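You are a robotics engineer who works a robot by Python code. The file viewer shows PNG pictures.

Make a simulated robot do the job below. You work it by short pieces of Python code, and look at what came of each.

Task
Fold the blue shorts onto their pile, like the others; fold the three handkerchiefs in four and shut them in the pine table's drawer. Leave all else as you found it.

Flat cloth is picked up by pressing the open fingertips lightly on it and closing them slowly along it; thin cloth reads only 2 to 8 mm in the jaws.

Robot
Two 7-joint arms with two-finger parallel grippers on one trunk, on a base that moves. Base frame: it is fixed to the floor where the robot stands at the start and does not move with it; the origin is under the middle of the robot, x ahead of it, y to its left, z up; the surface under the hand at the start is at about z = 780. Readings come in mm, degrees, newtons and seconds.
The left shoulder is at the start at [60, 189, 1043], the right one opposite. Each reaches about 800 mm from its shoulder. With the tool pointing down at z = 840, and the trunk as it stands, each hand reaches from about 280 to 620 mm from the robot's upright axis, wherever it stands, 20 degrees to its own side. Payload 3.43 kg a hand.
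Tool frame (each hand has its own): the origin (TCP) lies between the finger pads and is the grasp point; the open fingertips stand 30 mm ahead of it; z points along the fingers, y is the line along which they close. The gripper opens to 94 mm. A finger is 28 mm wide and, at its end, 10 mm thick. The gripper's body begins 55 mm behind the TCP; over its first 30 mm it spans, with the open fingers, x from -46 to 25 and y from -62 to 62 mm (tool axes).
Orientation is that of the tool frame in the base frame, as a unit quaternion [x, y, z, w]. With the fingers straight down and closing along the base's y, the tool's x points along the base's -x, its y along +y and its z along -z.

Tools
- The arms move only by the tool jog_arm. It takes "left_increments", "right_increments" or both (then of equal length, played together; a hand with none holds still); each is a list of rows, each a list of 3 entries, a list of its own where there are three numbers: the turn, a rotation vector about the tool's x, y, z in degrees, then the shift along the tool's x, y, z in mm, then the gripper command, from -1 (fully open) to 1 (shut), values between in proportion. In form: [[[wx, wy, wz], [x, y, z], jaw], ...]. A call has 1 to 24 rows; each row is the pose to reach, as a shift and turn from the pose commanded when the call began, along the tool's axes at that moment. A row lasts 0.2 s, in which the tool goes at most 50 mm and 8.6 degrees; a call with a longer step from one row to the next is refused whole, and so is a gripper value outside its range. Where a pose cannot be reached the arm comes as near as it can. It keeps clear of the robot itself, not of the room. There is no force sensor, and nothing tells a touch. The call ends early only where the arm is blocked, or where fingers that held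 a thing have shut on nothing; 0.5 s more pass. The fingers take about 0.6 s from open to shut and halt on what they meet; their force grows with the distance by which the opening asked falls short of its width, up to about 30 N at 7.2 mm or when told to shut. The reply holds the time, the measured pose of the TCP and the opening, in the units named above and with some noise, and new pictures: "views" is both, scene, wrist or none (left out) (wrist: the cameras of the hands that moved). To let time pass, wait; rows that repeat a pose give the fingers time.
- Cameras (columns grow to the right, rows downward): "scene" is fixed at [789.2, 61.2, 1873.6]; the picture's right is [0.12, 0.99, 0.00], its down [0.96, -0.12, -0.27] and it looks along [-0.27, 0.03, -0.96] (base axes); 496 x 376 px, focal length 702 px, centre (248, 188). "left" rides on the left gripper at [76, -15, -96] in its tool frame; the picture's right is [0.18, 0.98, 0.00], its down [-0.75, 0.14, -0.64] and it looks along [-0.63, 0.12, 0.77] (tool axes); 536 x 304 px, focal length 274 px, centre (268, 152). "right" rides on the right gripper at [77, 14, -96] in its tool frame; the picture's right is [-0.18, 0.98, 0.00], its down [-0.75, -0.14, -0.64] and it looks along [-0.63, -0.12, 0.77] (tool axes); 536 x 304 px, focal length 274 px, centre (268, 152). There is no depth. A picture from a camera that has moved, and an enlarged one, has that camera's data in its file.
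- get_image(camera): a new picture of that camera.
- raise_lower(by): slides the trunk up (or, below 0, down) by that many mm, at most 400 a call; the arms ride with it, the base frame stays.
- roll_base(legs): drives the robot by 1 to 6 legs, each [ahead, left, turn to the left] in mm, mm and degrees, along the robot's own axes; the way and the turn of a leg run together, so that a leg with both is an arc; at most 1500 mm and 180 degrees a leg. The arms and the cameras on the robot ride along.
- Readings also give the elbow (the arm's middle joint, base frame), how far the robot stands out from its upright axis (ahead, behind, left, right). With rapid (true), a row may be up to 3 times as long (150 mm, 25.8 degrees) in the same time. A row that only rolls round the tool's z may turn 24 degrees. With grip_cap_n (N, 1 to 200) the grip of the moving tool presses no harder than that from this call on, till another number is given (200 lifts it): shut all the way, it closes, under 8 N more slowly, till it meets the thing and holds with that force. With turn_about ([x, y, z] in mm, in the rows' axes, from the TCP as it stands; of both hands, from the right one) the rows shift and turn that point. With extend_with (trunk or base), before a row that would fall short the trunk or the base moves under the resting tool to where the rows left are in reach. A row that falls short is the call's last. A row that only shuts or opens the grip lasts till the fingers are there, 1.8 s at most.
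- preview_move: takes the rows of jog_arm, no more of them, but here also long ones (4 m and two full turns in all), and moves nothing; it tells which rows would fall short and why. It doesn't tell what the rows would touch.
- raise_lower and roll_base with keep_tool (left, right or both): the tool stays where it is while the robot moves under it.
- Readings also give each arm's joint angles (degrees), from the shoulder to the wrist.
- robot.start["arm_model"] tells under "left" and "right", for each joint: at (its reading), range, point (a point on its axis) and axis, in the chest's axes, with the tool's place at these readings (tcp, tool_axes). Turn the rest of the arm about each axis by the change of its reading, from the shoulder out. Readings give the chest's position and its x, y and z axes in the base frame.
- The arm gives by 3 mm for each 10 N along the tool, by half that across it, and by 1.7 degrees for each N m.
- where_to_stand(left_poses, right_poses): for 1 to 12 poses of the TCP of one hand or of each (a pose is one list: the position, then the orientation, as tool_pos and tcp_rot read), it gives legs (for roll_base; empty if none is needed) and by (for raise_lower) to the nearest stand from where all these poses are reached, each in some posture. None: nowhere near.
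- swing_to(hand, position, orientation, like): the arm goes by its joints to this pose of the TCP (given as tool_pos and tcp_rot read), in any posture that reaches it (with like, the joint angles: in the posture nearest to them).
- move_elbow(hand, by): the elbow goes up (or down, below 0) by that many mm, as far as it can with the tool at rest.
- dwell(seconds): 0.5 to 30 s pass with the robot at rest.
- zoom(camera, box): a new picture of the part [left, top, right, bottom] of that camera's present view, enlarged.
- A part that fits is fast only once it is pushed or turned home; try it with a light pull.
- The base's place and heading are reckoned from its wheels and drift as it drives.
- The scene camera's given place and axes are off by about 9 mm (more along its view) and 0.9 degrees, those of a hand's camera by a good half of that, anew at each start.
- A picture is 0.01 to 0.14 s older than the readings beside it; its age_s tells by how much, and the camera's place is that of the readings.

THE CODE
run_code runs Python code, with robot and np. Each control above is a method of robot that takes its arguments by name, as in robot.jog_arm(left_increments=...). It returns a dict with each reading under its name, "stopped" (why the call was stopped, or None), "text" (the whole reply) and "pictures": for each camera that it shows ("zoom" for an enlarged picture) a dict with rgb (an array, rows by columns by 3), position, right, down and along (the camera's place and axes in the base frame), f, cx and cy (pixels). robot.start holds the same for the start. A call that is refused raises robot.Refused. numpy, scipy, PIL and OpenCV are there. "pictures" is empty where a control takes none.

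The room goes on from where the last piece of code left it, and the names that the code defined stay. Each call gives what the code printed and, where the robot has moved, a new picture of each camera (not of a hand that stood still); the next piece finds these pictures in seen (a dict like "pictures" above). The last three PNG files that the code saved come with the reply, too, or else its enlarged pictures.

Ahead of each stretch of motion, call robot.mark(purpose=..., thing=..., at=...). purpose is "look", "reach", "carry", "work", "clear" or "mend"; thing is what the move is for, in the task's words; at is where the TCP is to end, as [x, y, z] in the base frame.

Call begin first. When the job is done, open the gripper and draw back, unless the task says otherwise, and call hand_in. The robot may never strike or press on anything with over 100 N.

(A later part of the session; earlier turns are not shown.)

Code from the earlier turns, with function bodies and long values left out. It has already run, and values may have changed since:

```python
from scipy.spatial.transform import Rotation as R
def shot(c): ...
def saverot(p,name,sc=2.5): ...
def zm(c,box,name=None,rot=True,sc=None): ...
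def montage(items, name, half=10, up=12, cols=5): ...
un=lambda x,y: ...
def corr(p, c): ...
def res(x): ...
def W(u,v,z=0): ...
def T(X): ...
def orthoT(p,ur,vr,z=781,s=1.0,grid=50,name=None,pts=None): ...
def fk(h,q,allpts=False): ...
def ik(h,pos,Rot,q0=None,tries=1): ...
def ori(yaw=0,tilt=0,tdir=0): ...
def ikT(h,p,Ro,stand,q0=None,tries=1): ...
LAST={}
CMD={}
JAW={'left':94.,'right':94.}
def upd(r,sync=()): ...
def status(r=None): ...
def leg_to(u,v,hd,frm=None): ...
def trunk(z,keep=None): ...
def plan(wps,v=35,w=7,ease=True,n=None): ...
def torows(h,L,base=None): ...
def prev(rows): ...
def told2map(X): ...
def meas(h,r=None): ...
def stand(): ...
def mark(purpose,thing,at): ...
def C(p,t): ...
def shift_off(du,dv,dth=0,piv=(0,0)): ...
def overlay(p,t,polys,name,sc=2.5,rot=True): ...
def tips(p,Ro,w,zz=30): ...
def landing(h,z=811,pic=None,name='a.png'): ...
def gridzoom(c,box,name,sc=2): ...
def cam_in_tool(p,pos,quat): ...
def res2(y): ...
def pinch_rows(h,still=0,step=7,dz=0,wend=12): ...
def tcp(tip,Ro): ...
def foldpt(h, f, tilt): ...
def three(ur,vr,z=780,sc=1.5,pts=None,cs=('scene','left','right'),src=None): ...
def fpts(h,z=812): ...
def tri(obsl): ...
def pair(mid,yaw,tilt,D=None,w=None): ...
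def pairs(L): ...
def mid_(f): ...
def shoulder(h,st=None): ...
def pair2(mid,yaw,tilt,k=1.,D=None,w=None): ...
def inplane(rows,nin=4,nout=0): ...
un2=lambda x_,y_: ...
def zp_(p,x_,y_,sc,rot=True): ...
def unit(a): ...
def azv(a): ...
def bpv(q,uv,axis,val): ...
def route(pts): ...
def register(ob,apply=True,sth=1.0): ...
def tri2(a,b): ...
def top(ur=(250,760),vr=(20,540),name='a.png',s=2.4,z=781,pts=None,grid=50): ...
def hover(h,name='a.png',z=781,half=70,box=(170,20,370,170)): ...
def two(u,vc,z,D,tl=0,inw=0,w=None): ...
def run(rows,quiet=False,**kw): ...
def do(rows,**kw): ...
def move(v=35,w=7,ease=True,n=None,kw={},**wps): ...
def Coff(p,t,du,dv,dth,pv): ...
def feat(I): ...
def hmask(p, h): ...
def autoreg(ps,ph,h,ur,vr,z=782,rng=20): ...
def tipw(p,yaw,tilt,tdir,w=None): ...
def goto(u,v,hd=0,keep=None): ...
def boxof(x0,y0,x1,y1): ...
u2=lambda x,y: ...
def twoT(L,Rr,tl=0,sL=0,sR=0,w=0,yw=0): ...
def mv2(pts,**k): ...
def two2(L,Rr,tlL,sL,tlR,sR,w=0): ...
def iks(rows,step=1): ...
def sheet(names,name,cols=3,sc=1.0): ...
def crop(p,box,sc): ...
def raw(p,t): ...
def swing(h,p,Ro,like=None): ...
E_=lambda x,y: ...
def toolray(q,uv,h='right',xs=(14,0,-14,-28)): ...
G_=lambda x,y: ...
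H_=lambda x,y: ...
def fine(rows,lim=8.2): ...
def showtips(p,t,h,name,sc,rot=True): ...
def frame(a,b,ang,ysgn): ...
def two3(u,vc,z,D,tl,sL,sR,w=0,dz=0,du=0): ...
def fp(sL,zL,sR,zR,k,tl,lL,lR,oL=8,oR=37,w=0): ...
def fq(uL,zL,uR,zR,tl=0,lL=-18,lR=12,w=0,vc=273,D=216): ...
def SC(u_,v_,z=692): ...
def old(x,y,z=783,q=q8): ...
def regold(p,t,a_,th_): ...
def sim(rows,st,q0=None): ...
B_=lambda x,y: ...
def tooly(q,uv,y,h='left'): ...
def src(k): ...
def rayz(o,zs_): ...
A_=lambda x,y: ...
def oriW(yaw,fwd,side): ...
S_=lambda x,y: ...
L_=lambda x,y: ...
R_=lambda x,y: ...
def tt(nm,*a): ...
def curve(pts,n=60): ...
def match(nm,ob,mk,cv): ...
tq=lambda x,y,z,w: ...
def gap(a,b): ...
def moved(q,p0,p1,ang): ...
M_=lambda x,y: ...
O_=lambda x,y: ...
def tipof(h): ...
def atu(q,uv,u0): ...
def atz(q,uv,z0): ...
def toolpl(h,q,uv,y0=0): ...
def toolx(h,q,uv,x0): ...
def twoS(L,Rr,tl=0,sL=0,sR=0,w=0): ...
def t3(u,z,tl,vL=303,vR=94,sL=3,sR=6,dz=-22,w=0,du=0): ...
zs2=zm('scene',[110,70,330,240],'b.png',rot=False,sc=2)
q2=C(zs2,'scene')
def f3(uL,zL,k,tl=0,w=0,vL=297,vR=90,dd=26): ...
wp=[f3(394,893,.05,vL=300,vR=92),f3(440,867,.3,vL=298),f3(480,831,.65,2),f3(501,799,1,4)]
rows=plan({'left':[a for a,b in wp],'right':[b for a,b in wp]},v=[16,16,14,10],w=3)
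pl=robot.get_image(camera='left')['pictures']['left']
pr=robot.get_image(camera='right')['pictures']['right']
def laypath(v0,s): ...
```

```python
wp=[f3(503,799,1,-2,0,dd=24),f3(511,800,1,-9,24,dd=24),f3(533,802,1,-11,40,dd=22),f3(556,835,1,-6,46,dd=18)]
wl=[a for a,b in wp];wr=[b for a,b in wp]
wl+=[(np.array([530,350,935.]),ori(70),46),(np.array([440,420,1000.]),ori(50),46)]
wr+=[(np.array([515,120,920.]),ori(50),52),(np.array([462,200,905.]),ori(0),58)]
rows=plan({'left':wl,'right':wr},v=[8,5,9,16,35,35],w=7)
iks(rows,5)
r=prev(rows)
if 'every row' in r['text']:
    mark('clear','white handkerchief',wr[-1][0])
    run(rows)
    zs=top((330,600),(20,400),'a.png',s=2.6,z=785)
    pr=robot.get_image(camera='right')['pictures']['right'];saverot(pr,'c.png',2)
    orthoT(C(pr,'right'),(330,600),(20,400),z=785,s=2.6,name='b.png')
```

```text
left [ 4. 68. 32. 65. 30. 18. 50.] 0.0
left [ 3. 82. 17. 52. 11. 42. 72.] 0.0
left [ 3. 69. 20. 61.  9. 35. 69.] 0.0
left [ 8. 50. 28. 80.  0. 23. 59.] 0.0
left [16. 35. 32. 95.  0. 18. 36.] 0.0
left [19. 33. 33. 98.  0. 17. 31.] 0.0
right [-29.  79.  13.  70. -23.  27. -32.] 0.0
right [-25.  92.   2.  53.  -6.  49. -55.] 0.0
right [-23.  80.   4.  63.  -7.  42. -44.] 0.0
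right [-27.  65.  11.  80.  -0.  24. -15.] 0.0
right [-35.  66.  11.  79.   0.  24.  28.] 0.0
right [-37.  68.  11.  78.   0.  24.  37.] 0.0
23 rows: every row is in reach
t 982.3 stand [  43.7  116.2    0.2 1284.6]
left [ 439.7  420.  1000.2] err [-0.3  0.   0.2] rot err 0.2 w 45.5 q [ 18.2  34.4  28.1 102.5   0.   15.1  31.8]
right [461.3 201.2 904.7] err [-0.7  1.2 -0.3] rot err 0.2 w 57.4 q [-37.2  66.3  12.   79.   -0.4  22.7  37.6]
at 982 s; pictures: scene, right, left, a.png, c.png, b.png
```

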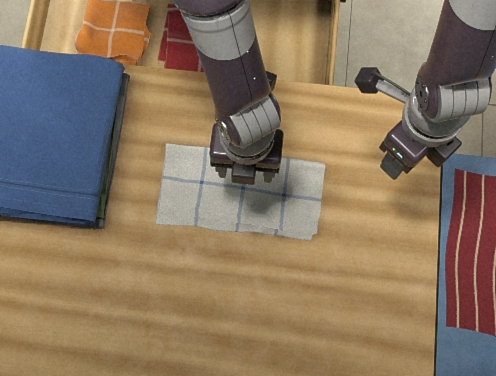

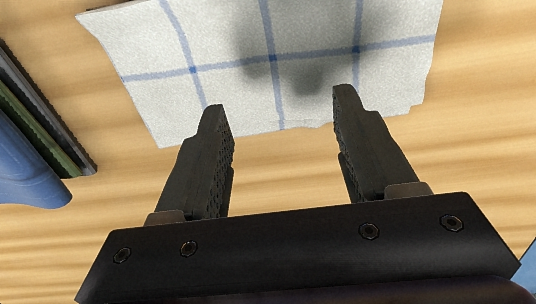

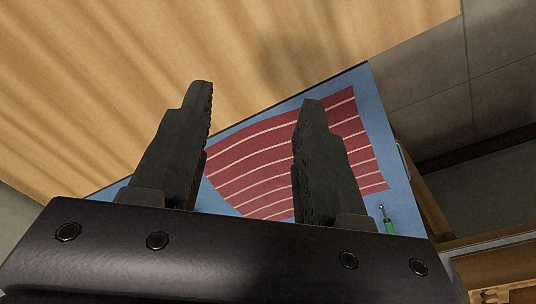

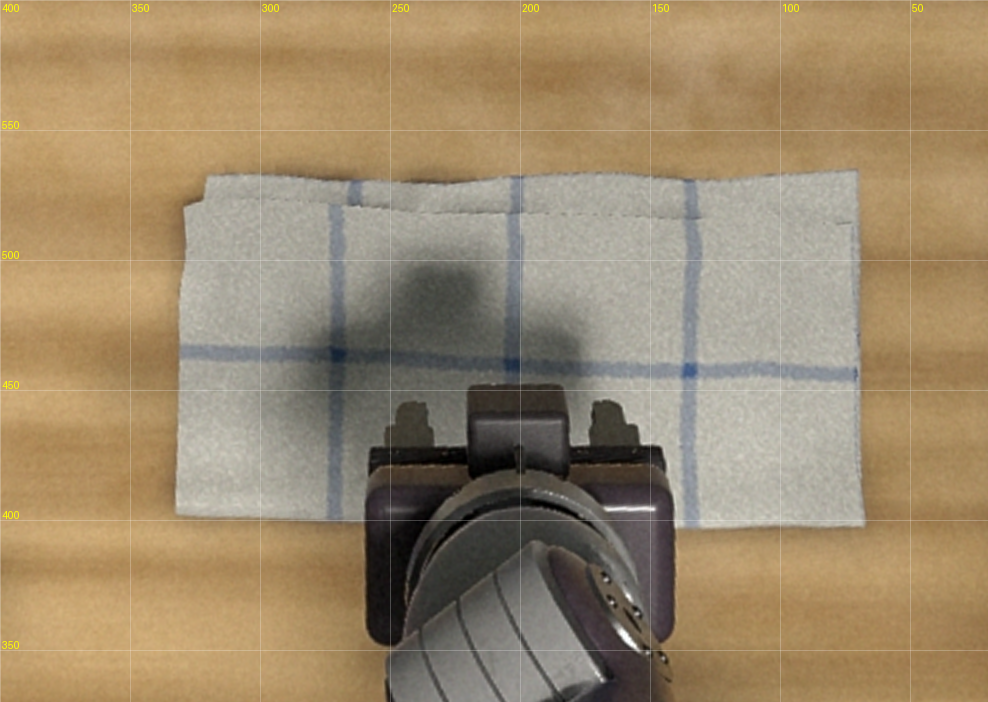

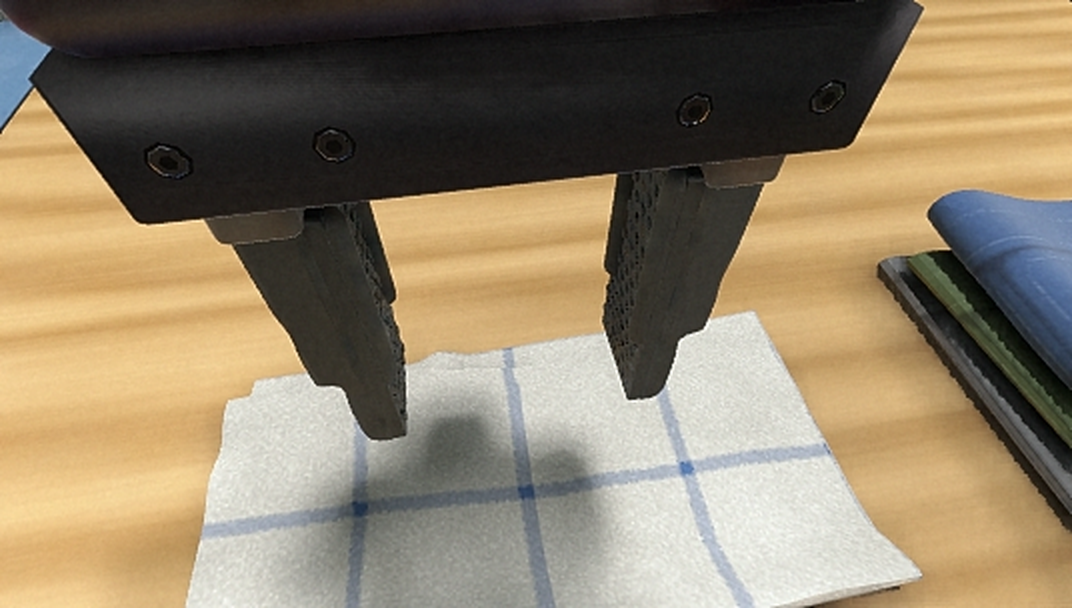

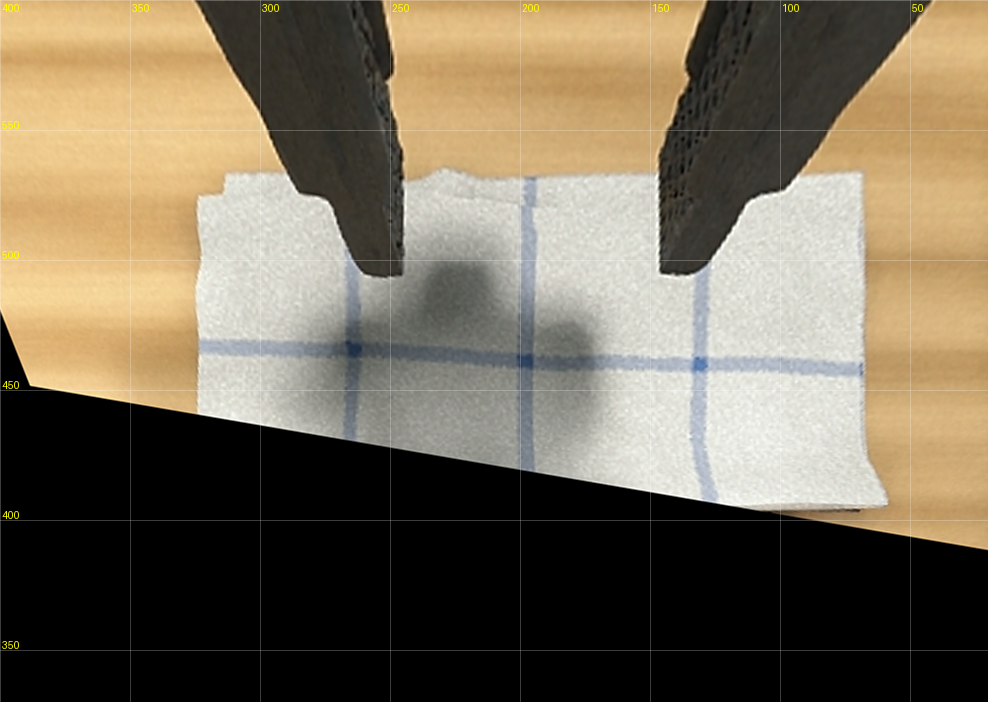

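```python
mark('reach','white handkerchief',(463,198,809.5))
move(right=[((463,198,830),ori(0),58),((463,198,809.5),ori(0),58)],v=[25,7])
pr=robot.get_image(camera='right')['pictures']['right'];saverot(pr,'c.png',2)
print(meas('right')[0]-CMD['right'][0])
```

```text
8 rows: every row is in reach
t 984.1 stand [  43.7  116.2    0.2 1284.6]
left [ 439.7  419.8 1000.3] err [-0.3 -0.2  0.3] rot err 0.2 w 45.5 q [ 18.2  34.4  28.  102.4  -0.2  15.1  32.1]
right [462.3 199.3 810.2] err [-0.7  1.3  0.7] rot err 0.2 w 57.4 q [-36.9  83.7  10.8  64.1  -0.2  21.4  37. ]
[-0.7  1.3  0.7]
at 984 s; pictures: scene, right, c.png
```

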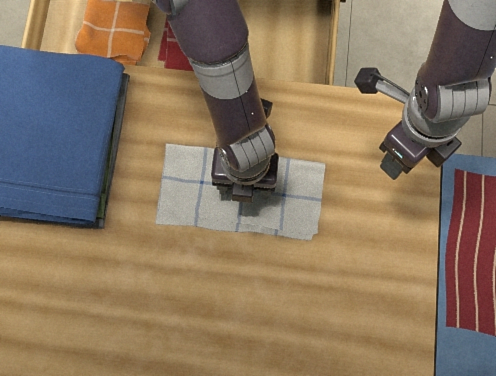

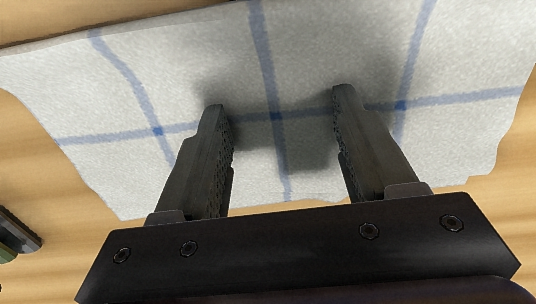

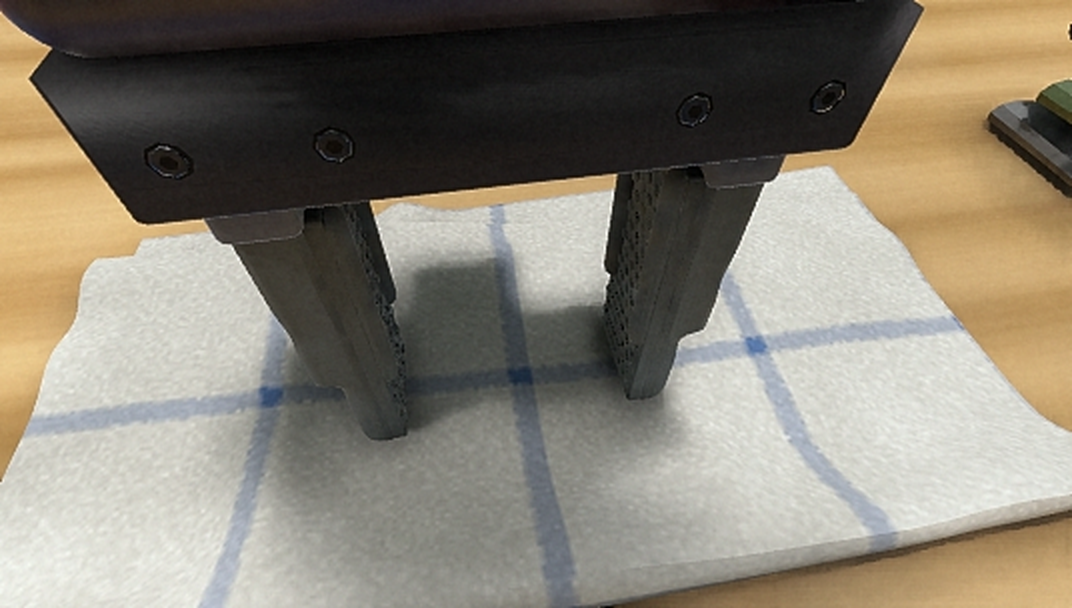

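```python
mark('work','white handkerchief',(463,198,809))
run({'right':pinch_rows('right',step=9,dz=-.6)})
pr=robot.get_image(camera='right')['pictures']['right'];saverot(pr,'c.png',2)
zs=top((330,600),(20,400),'a.png',s=2.6,z=785)
```

```text
t 987.8 stand [  43.8  116.2    0.2 1284.6]
left [ 439.8  420.1 1000.3] err [-0.2  0.1  0.3] rot err 0.2 w 45.5 q [ 18.1  34.5  28.  102.4  -0.2  15.2  32.1]
right [462.6 199.5 810.3] err [-0.4  1.5  1.4] rot err 0.4 w 9.2 q [-36.8  83.4  11.1  64.4   0.1  20.6  36.8]
at 988 s; pictures: scene, right, c.png, a.png
```

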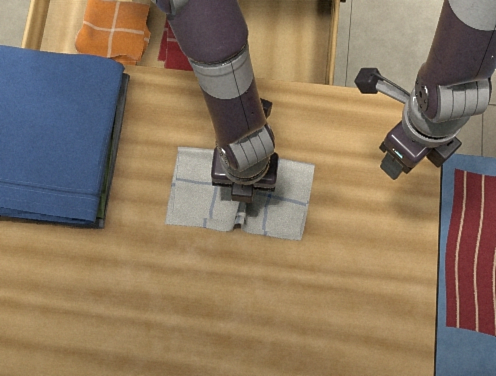

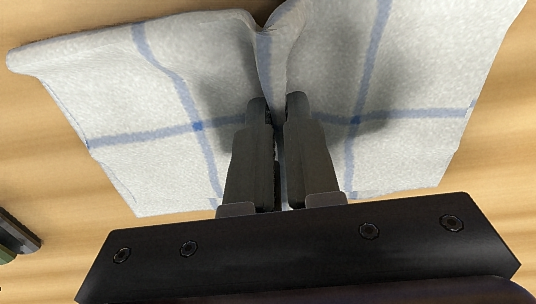

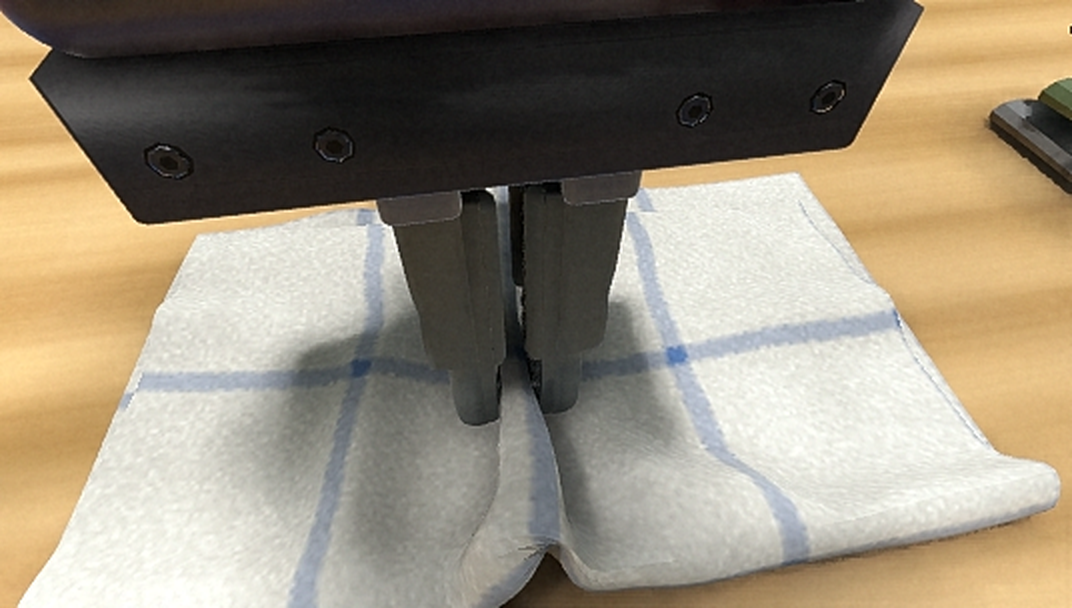

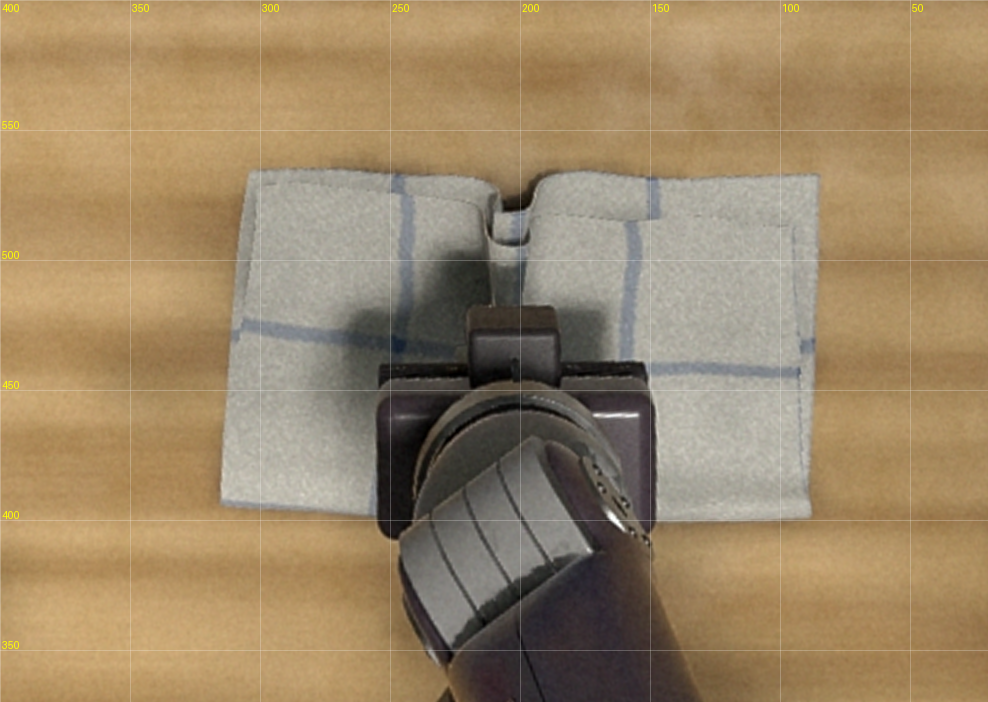

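```python
mark('work','white handkerchief',(463,198,960))
move(right=[((463,198,850),ori(0),0),((463,198,960),ori(0),0)],v=[12,20])
zs=zm('scene',[170,110,330,240],'a.png',rot=False,sc=2)
pr=robot.get_image(camera='right')['pictures']['right'];saverot(pr,'c.png',2)
```

```text
11 rows: every row is in reach
t 990.4 stand [  43.7  116.2    0.2 1284.6]
left [ 440.   419.9 1000.3] err [ 0.  -0.1  0.3] rot err 0.2 w 45.5 q [ 18.2  34.4  28.  102.4  -0.1  15.2  32.1]
right [462.3 198.6 959.8] err [-0.7  0.6 -0.2] rot err 0.3 w 8.1 q [-36.8  56.6  13.3  84.4  -0.1  25.5  36.9]
at 991 s; pictures: scene, right, a.png, c.png
```

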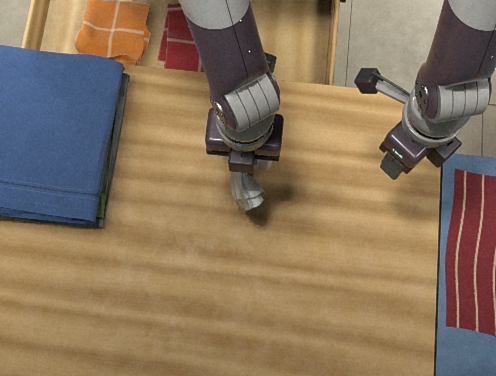

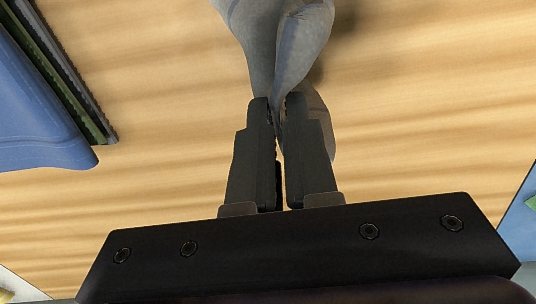

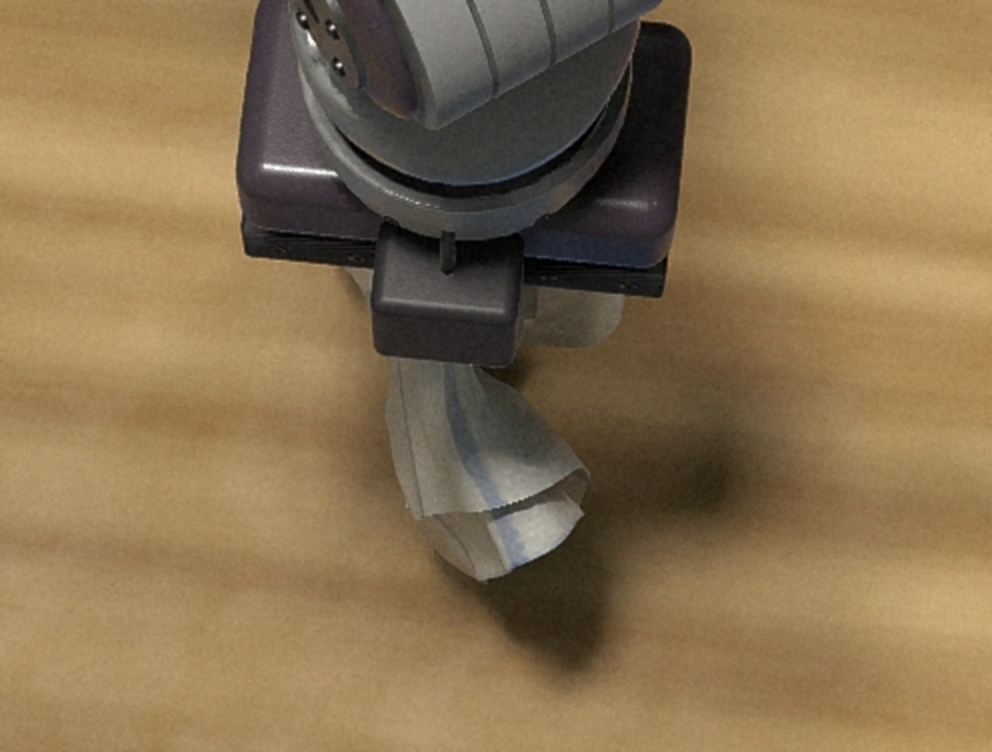

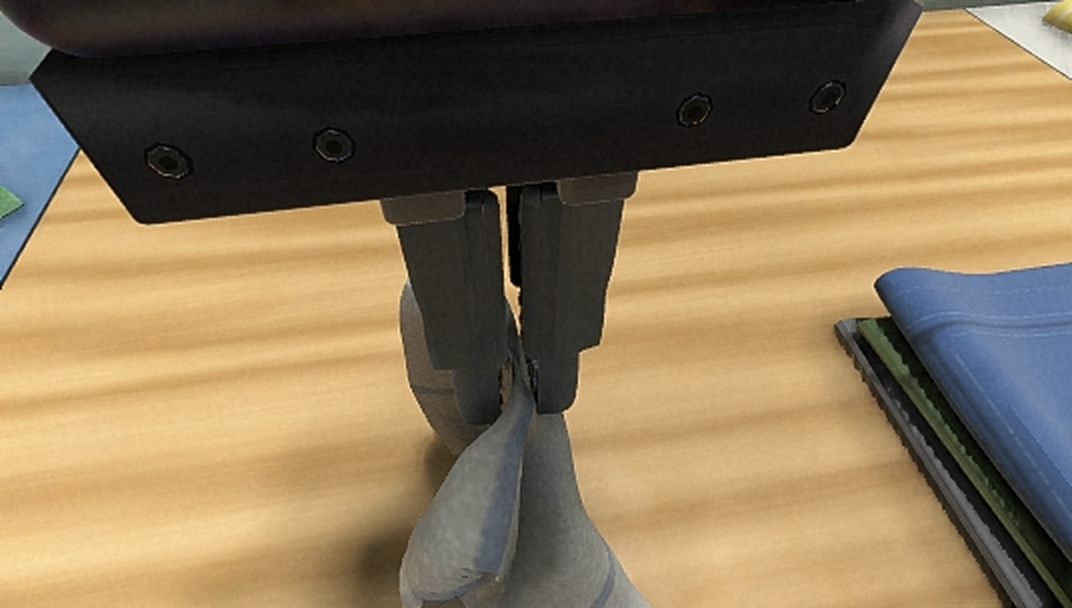

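```python
mark('carry','white handkerchief',(160,295,960))
goto(-258,213,0)
JAW['right']=0
sc_=robot.get_image(camera='scene')['pictures']['scene']
zs=zm('scene',[150,0,460,200],'a.png',rot=False,sc=2)
pr=robot.get_image(camera='right')['pictures']['right'];saverot(pr,'c.png',2)
```

```text
t 994.3 stand [-265.5  215.2    0.3 1284.6]
left [ 126.6  516.2 1000.3] err [0. 0. 0.] rot err 0.0 w 45.5 q [ 18.2  34.5  28.  102.4  -0.2  15.2  32.1]
right [149.9 294.8 959.9] err [0. 0. 0.] rot err 0.0 w 8.1 q [-36.8  56.7  13.2  84.2   0.2  25.8  36.6]
at 996 s; pictures: scene, right, left, a.png, c.png
```

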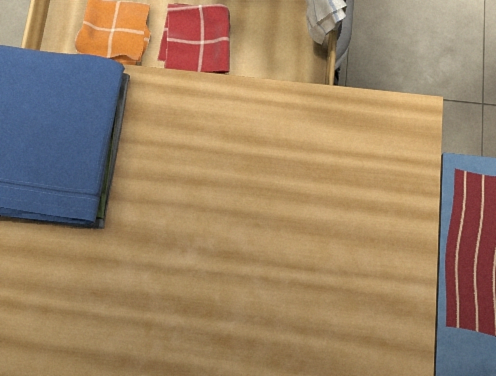

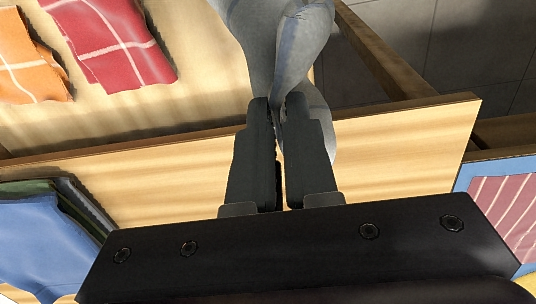

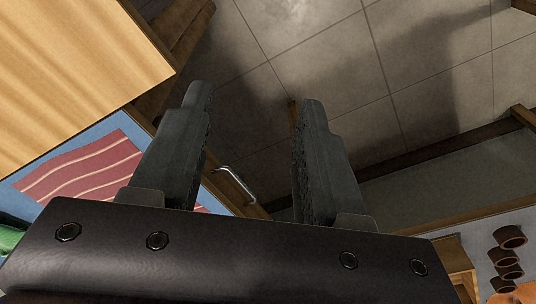

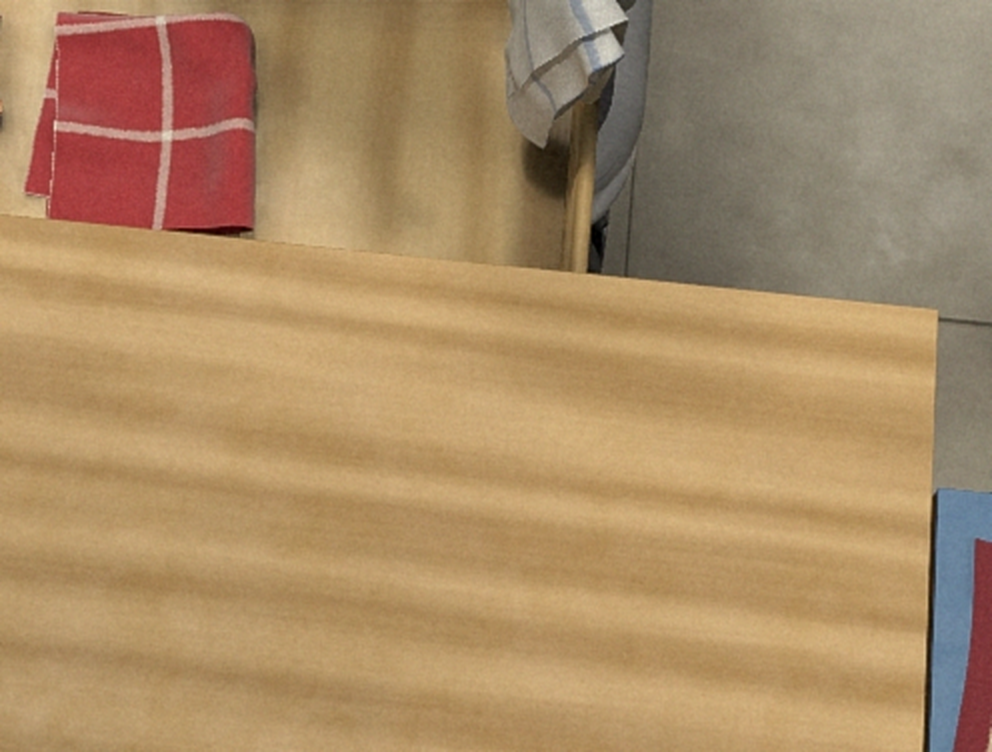

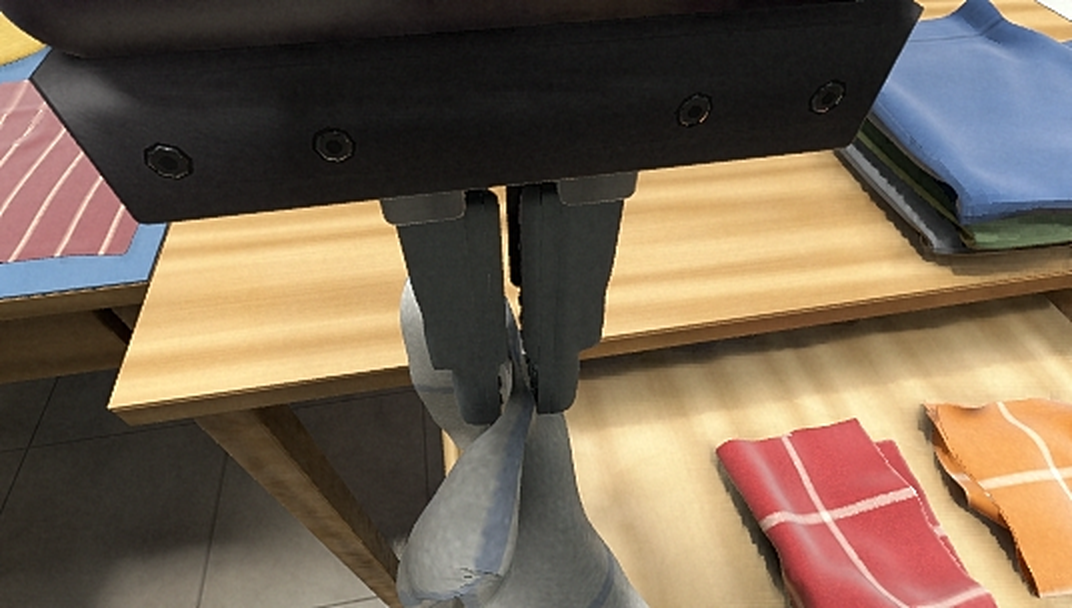

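```python
qr0=C(pr,'right')
print('corner',atz(qr0,zp_(pr,108,407,2),780).round(1),'edge',atz(qr0,zp_(pr,600,345,2),780).round(1),atz(qr0,zp_(pr,1060,274,2),780).round(1),'left edge',atz(qr0,zp_(pr,168,228,2),780).round(1))
print('red',[atz(qr0,zp_(pr,*xy,2),683).round(0).tolist() for xy in((717,443),(857,420),(790,600))],'wall',atz(qr0,zp_(pr,447,470,2),745).round(0))
qs=C(zs,'scene')
print('scene corner',atz(qs,zp_(zs,938,311,2,rot=False),780).round(1),'wall top',atz(qs,zp_(zs,575,200,2,rot=False),745).round(0),atz(qs,zp_(zs,592,200,2,rot=False),745).round(0),'red',[atz(qs,zp_(zs,*xy,2,rot=False),683).round(0).tolist() for xy in((255,230),(250,25),(25,195))])
for xy in((543,147),(508,100),(600,88),(625,55),(628,15),(510,20)):
    print(xy,[atz(qs,zp_(zs,*xy,2,rot=False),z).round(0).tolist() for z in (810,860,910)])
for xy in((398,585),(405,290),(645,605),(470,585)):
    print('R',xy,[atz(qr0,zp_(pr,*xy,2),z).round(0).tolist() for z in (810,860,910,930)])
zs3=zm('scene',[285,0,375,68],'a.png',rot=False,sc=2)
zr=zm('right',[150,0,400,141],'b.png',sc=2)
```

```text
corner [259.1 516.8 780. ] edge [254.4 230.3 780. ] [259.7 -96.2 780. ] left edge [408.9 519.7 780. ]
red [[219.0, 142.0, 683.0], [219.0, 30.0, 683.0], [113.0, 135.0, 683.0]] wall [205. 332. 745.]
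scene corner [260.1 521.6 780. ] wall top [202. 328. 745.] [200. 337. 745.] red [[212.0, 150.0, 683.0], [81.0, 131.0, 683.0], [206.0, 14.0, 683.0]]
(543, 147) [[205.0, 303.0, 810.0], [231.0, 300.0, 860.0], [256.0, 297.0, 910.0]]
(508, 100) [[180.0, 283.0, 810.0], [207.0, 280.0, 860.0], [234.0, 278.0, 910.0]]
(600, 88) [[167.0, 330.0, 810.0], [195.0, 326.0, 860.0], [222.0, 321.0, 910.0]]
(625, 55) [[146.0, 342.0, 810.0], [175.0, 337.0, 860.0], [203.0, 332.0, 910.0]]
(628, 15) [[122.0, 342.0, 810.0], [152.0, 337.0, 860.0], [181.0, 332.0, 910.0]]
(510, 20) [[133.0, 279.0, 810.0], [162.0, 277.0, 860.0], [191.0, 275.0, 910.0]]
R (398, 585) [[131.0, 349.0, 810.0], [119.0, 340.0, 860.0], [107.0, 331.0, 910.0], [102.0, 327.0, 930.0]]
R (405, 290) [[293.0, 344.0, 810.0], [248.0, 335.0, 860.0], [204.0, 327.0, 910.0], [186.0, 324.0, 930.0]]
R (645, 605) [[107.0, 250.0, 810.0], [100.0, 261.0, 860.0], [92.0, 271.0, 910.0], [89.0, 275.0, 930.0]]
R (470, 585) [[126.0, 320.0, 810.0], [115.0, 316.0, 860.0], [104.0, 313.0, 910.0], [99.0, 311.0, 930.0]]
at 996 s; pictures: a.png, b.png
```

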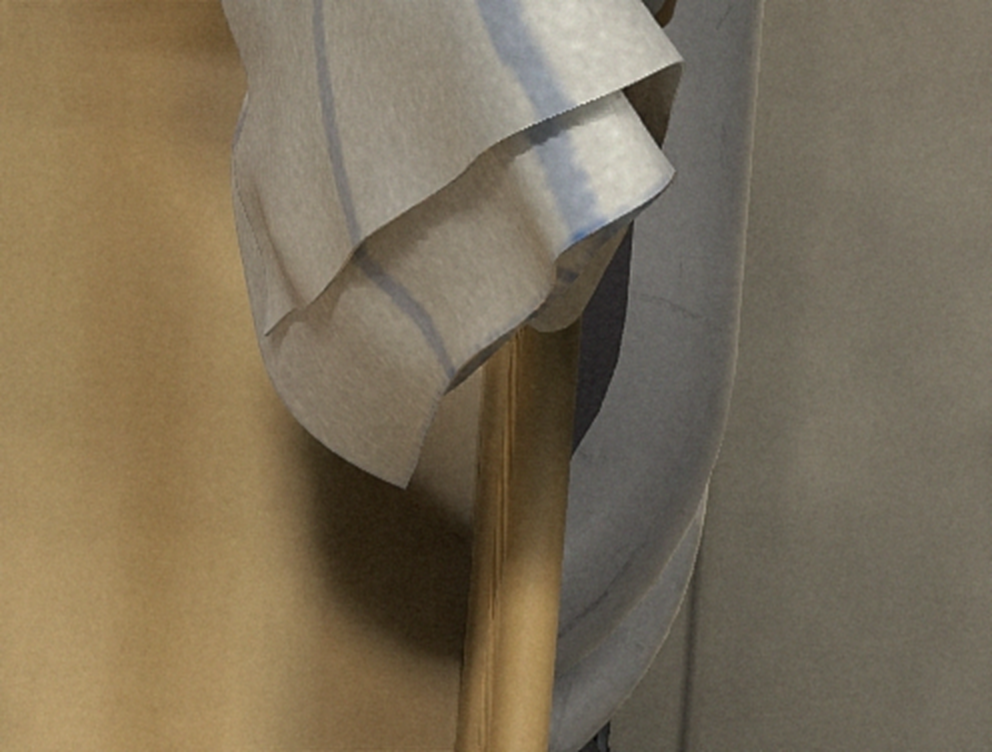

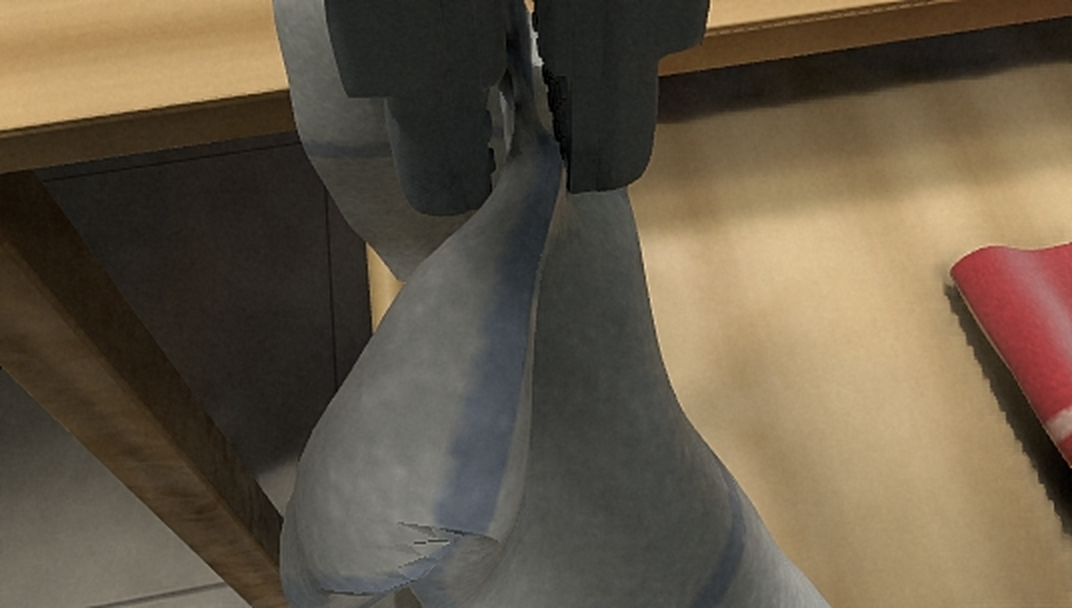

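```python
lp=[tipw((150,330,812),0,28,90,0),tipw((150,285,783),0,30,90,0),tipw((150,246,745),0,31,90,0),tipw((150,214,712),0,32,90,0),tipw((150,194,698),0,32,90,0)]
st=stand().copy();q=LAST['right_joint angles']
a=tipw((150,368,930),0,20,90,0)
q,e=ikT('right',a[0],a[1],st,q0=q);print(np.round(q),e)
st[3]=1190
for p_,R2,w_ in lp+[tipw((150,166,722),0,30,90,20),tipw((150,145,820),0,20,90,20)]:
    q,e=ikT('right',p_,R2,st,q0=q);print(np.round(q),round(e,1))
rows=plan({'right':[a]},v=18,w=5)
r=prev(rows)
```

```text
[-36.  49.  35.  67.  46.  23.  -5.] 0.009545945605525411
[-28.  42.  57.  56.  68.  26. -34.] 0.0
[-21.  43.  64.  51.  73.  29. -46.] 0.0
[-15.  50.  67.  45.  74.  31. -53.] 0.0
[-10.  58.  66.  40.  73.  33. -58.] 0.0
[ -7.  61.  65.  38.  72.  34. -60.] 0.0
[ -3.  53.  67.  44.  68.  33. -60.] 0.0
[ -6.  31.  61.  70.  53.  25. -44.] 0.0
6 rows: every row is in reach
at 996 s; pictures: scene
```

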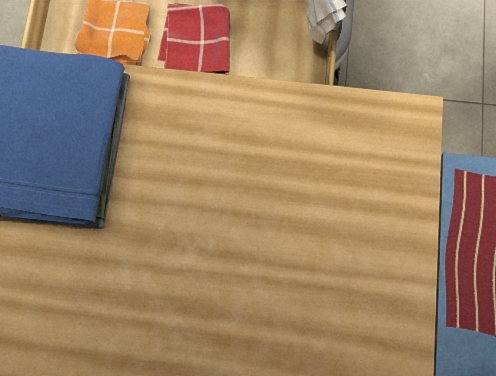

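```python
mark('carry','white handkerchief',lp[-1][0])
run(rows)
trunk(1190);JAW['right']=0
zs3=zm('scene',[270,0,400,100],'a.png',rot=False,sc=2)
pr=robot.get_image(camera='right')['pictures']['right'];saverot(pr,'c.png',2)
pl=robot.get_image(camera='left')['pictures']['left'];saverot(pl,'b.png',2)
```

```text
t 997.3 stand [-265.5  215.2    0.3 1284.6]
left [ 126.9  516.1 1000.3] err [ 0.2 -0.1  0. ] rot err 0.0 w 45.5 q [ 18.2  34.4  28.  102.4  -0.1  15.2  32.1]
right [149.8 358.2 958.1] err [-0.2  0.4 -0.1] rot err 0.1 w 2.6 q [-36.2  53.3  24.3  76.7  50.9  20.7 -10.8]
t 999.2 stand [-265.5  215.2    0.3 1191.7]
left [126.3 515.7 906.2] err [0. 0. 0.] rot err 0.0 w 45.5 q [ 18.2  34.3  28.7 101.9  -0.2  15.2  32.1]
right [150.3 357.4 864.7] err [0. 0. 0.] rot err 0.0 w 2.6 q [-36.   53.6  23.9  76.8  51.1  20.7 -11.1]
at 1000 s; pictures: scene, right, left, a.png, c.png, b.png
```

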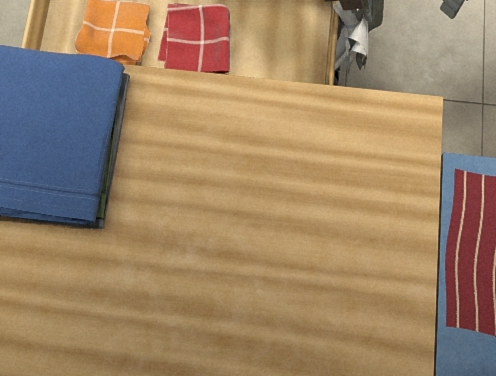

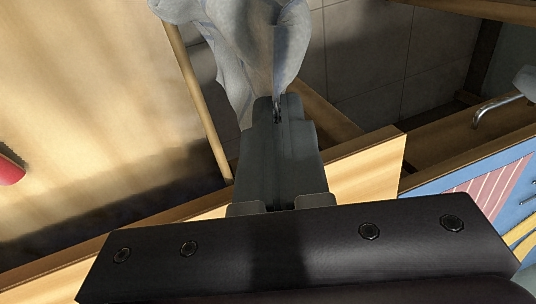

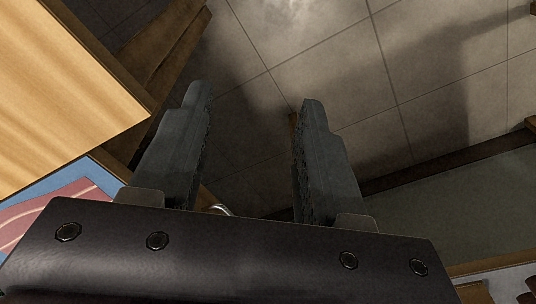

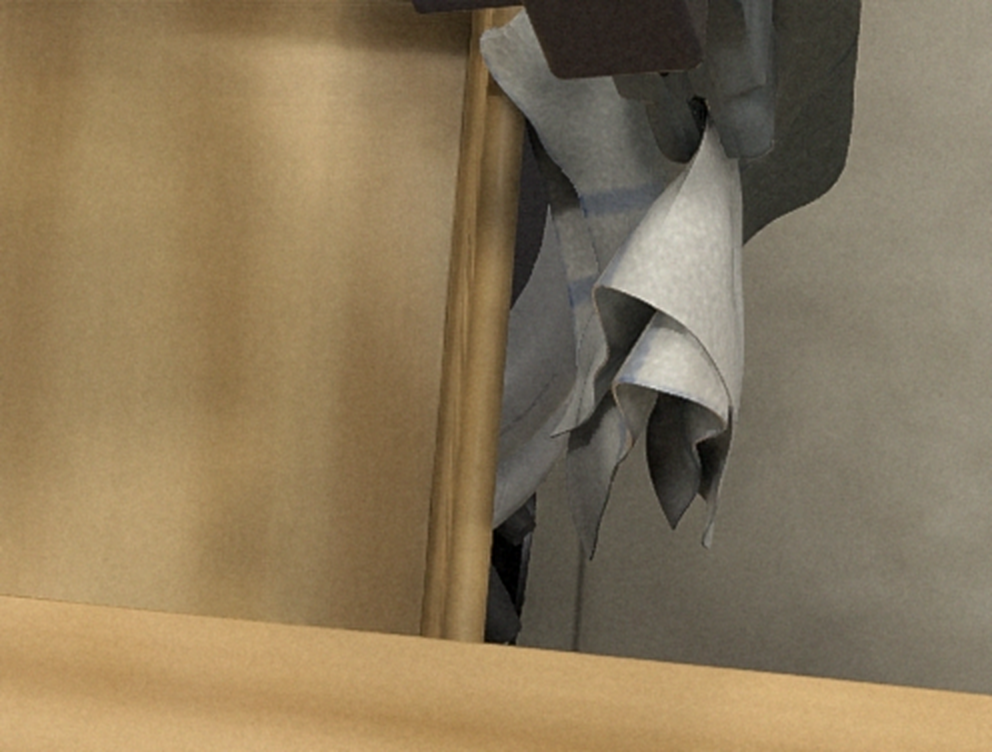

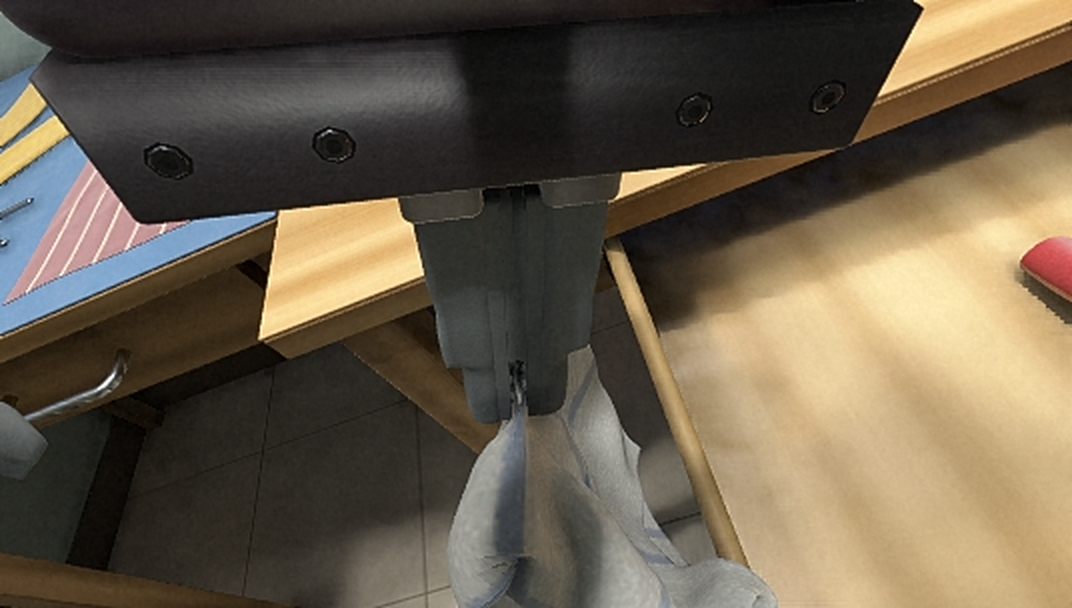

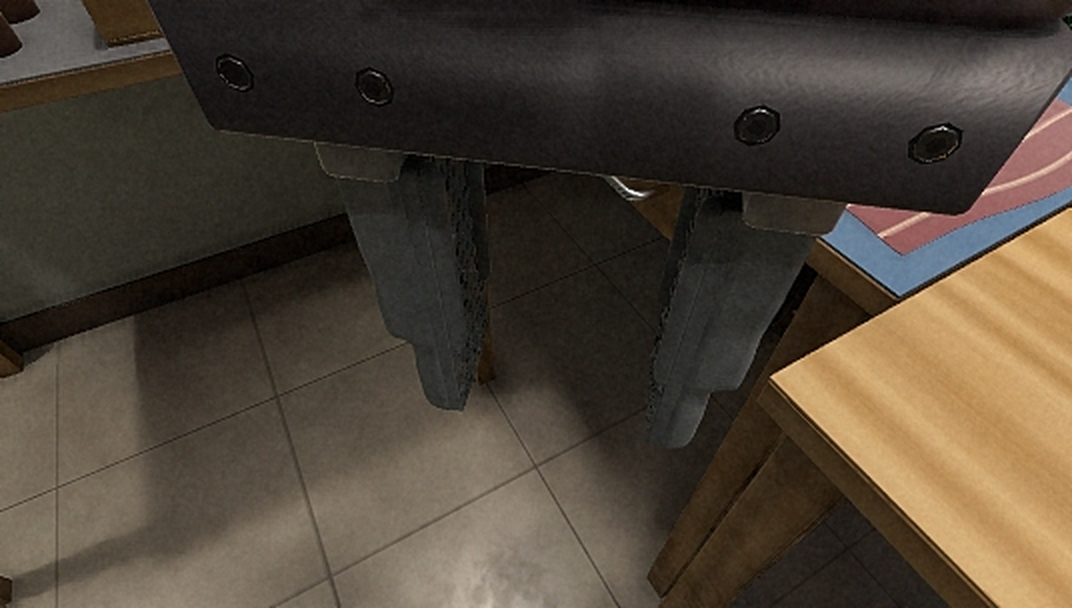

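```python
zr=zm('right',[140,0,390,141],'b.png',sc=2)
zs4=zm('scene',[320,0,400,72],'a.png',rot=False,sc=2)
qs=C(zs3,'scene')
p,Ro=meas('right');print('tip',p+30*Ro[:,2])
for nm,xy in dict(outerCrease=(600,288),innerCrease=(620,382),outR=(553,436),inR=(591,557),inL=(672,527),outL=(707,546),splay=(482,38)).items():
    print(nm,[atz(qs,zp_(zs3,*xy,2,rot=False),z).round(0).tolist() for z in (720,750,800,830)])
```

```text
tip [150.4 367.8 836.5]
outerCrease [[137.0, 361.0, 720.0], [153.0, 357.0, 750.0], [180.0, 352.0, 800.0], [196.0, 349.0, 830.0]]
innerCrease [[162.0, 367.0, 720.0], [177.0, 364.0, 750.0], [202.0, 358.0, 800.0], [218.0, 355.0, 830.0]]
outR [[178.0, 352.0, 720.0], [193.0, 349.0, 750.0], [217.0, 344.0, 800.0], [232.0, 341.0, 830.0]]
inR [[208.0, 364.0, 720.0], [222.0, 361.0, 750.0], [246.0, 355.0, 800.0], [260.0, 352.0, 830.0]]
inL [[198.0, 383.0, 720.0], [213.0, 379.0, 750.0], [237.0, 372.0, 800.0], [251.0, 369.0, 830.0]]
outL [[202.0, 391.0, 720.0], [216.0, 387.0, 750.0], [240.0, 381.0, 800.0], [255.0, 377.0, 830.0]]
splay [[73.0, 327.0, 720.0], [90.0, 324.0, 750.0], [120.0, 320.0, 800.0], [137.0, 318.0, 830.0]]
at 1000 s; pictures: b.png, a.png
```

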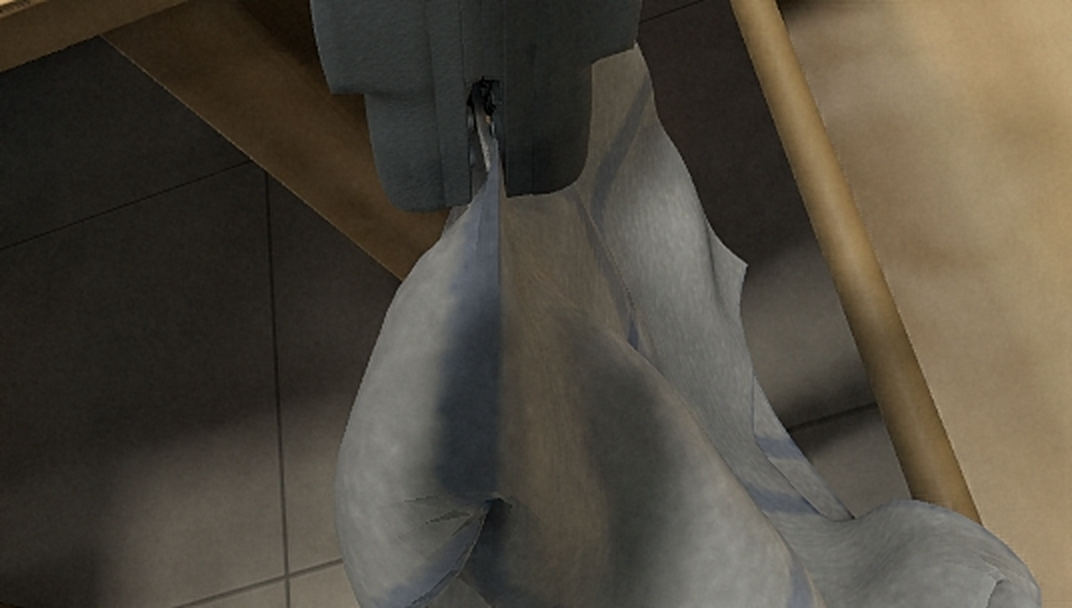

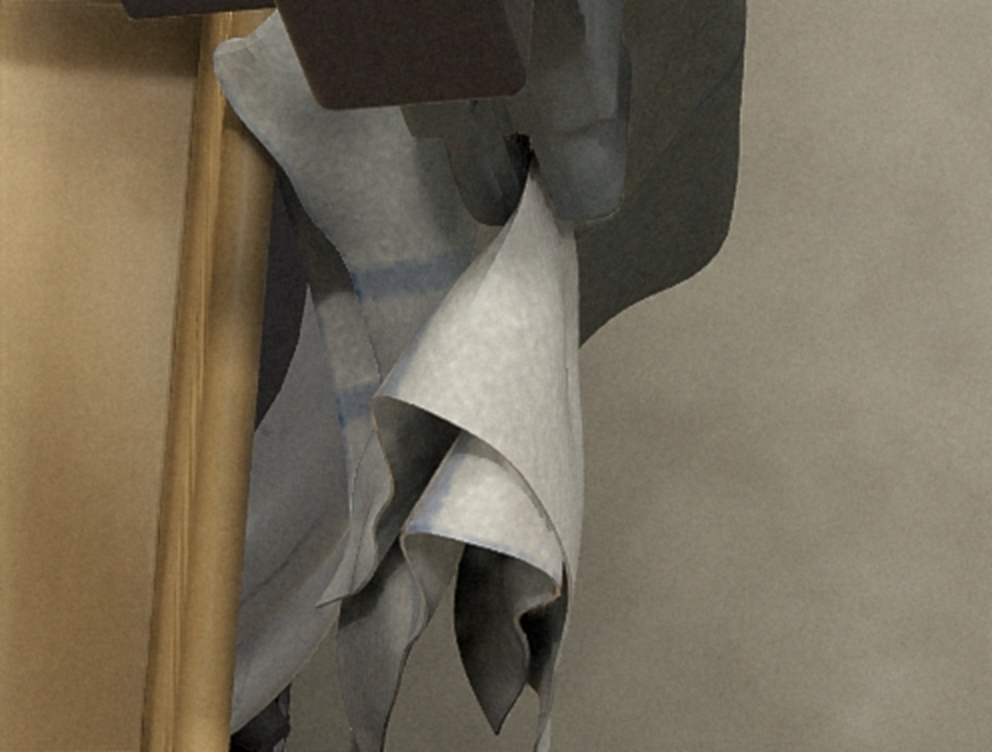

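```python
lp=[tipw((150,330,815),0,26,90,0),tipw((150,285,785),0,30,90,0),tipw((150,246,747),0,31,90,0),tipw((150,212,714),0,32,90,0),tipw((150,190,699),0,32,90,0)]
rows=plan({'right':lp},v=[14,15,15,12,9],w=4)
mark('carry','white handkerchief',lp[-1][0])
do(rows)
zs=zm('scene',[200,0,370,100],'a.png',rot=False,sc=2)
pr=robot.get_image(camera='right')['pictures']['right'];saverot(pr,'c.png',2)
orthoT(C(zs,'scene'),(40,260),(0,380),z=682,s=2.6,name='b.png')
```

```text
20 rows: every row is in reach
t 1004.9 stand [-265.5  215.2    0.3 1191.7]
left [126.7 515.5 905.8] err [ 0.3 -0.3 -0.4] rot err 0.0 w 45.5 q [ 18.2  34.3  28.7 101.8  -0.1  15.1  32. ]
right [149.  173.7 723.9] err [-1.  -0.4 -0.5] rot err 0.3 w 2.6 q [ -6.   63.6  54.7  49.8  77.6  32.5 -67.7]
at 1005 s; pictures: scene, right, a.png, c.png, b.png
```

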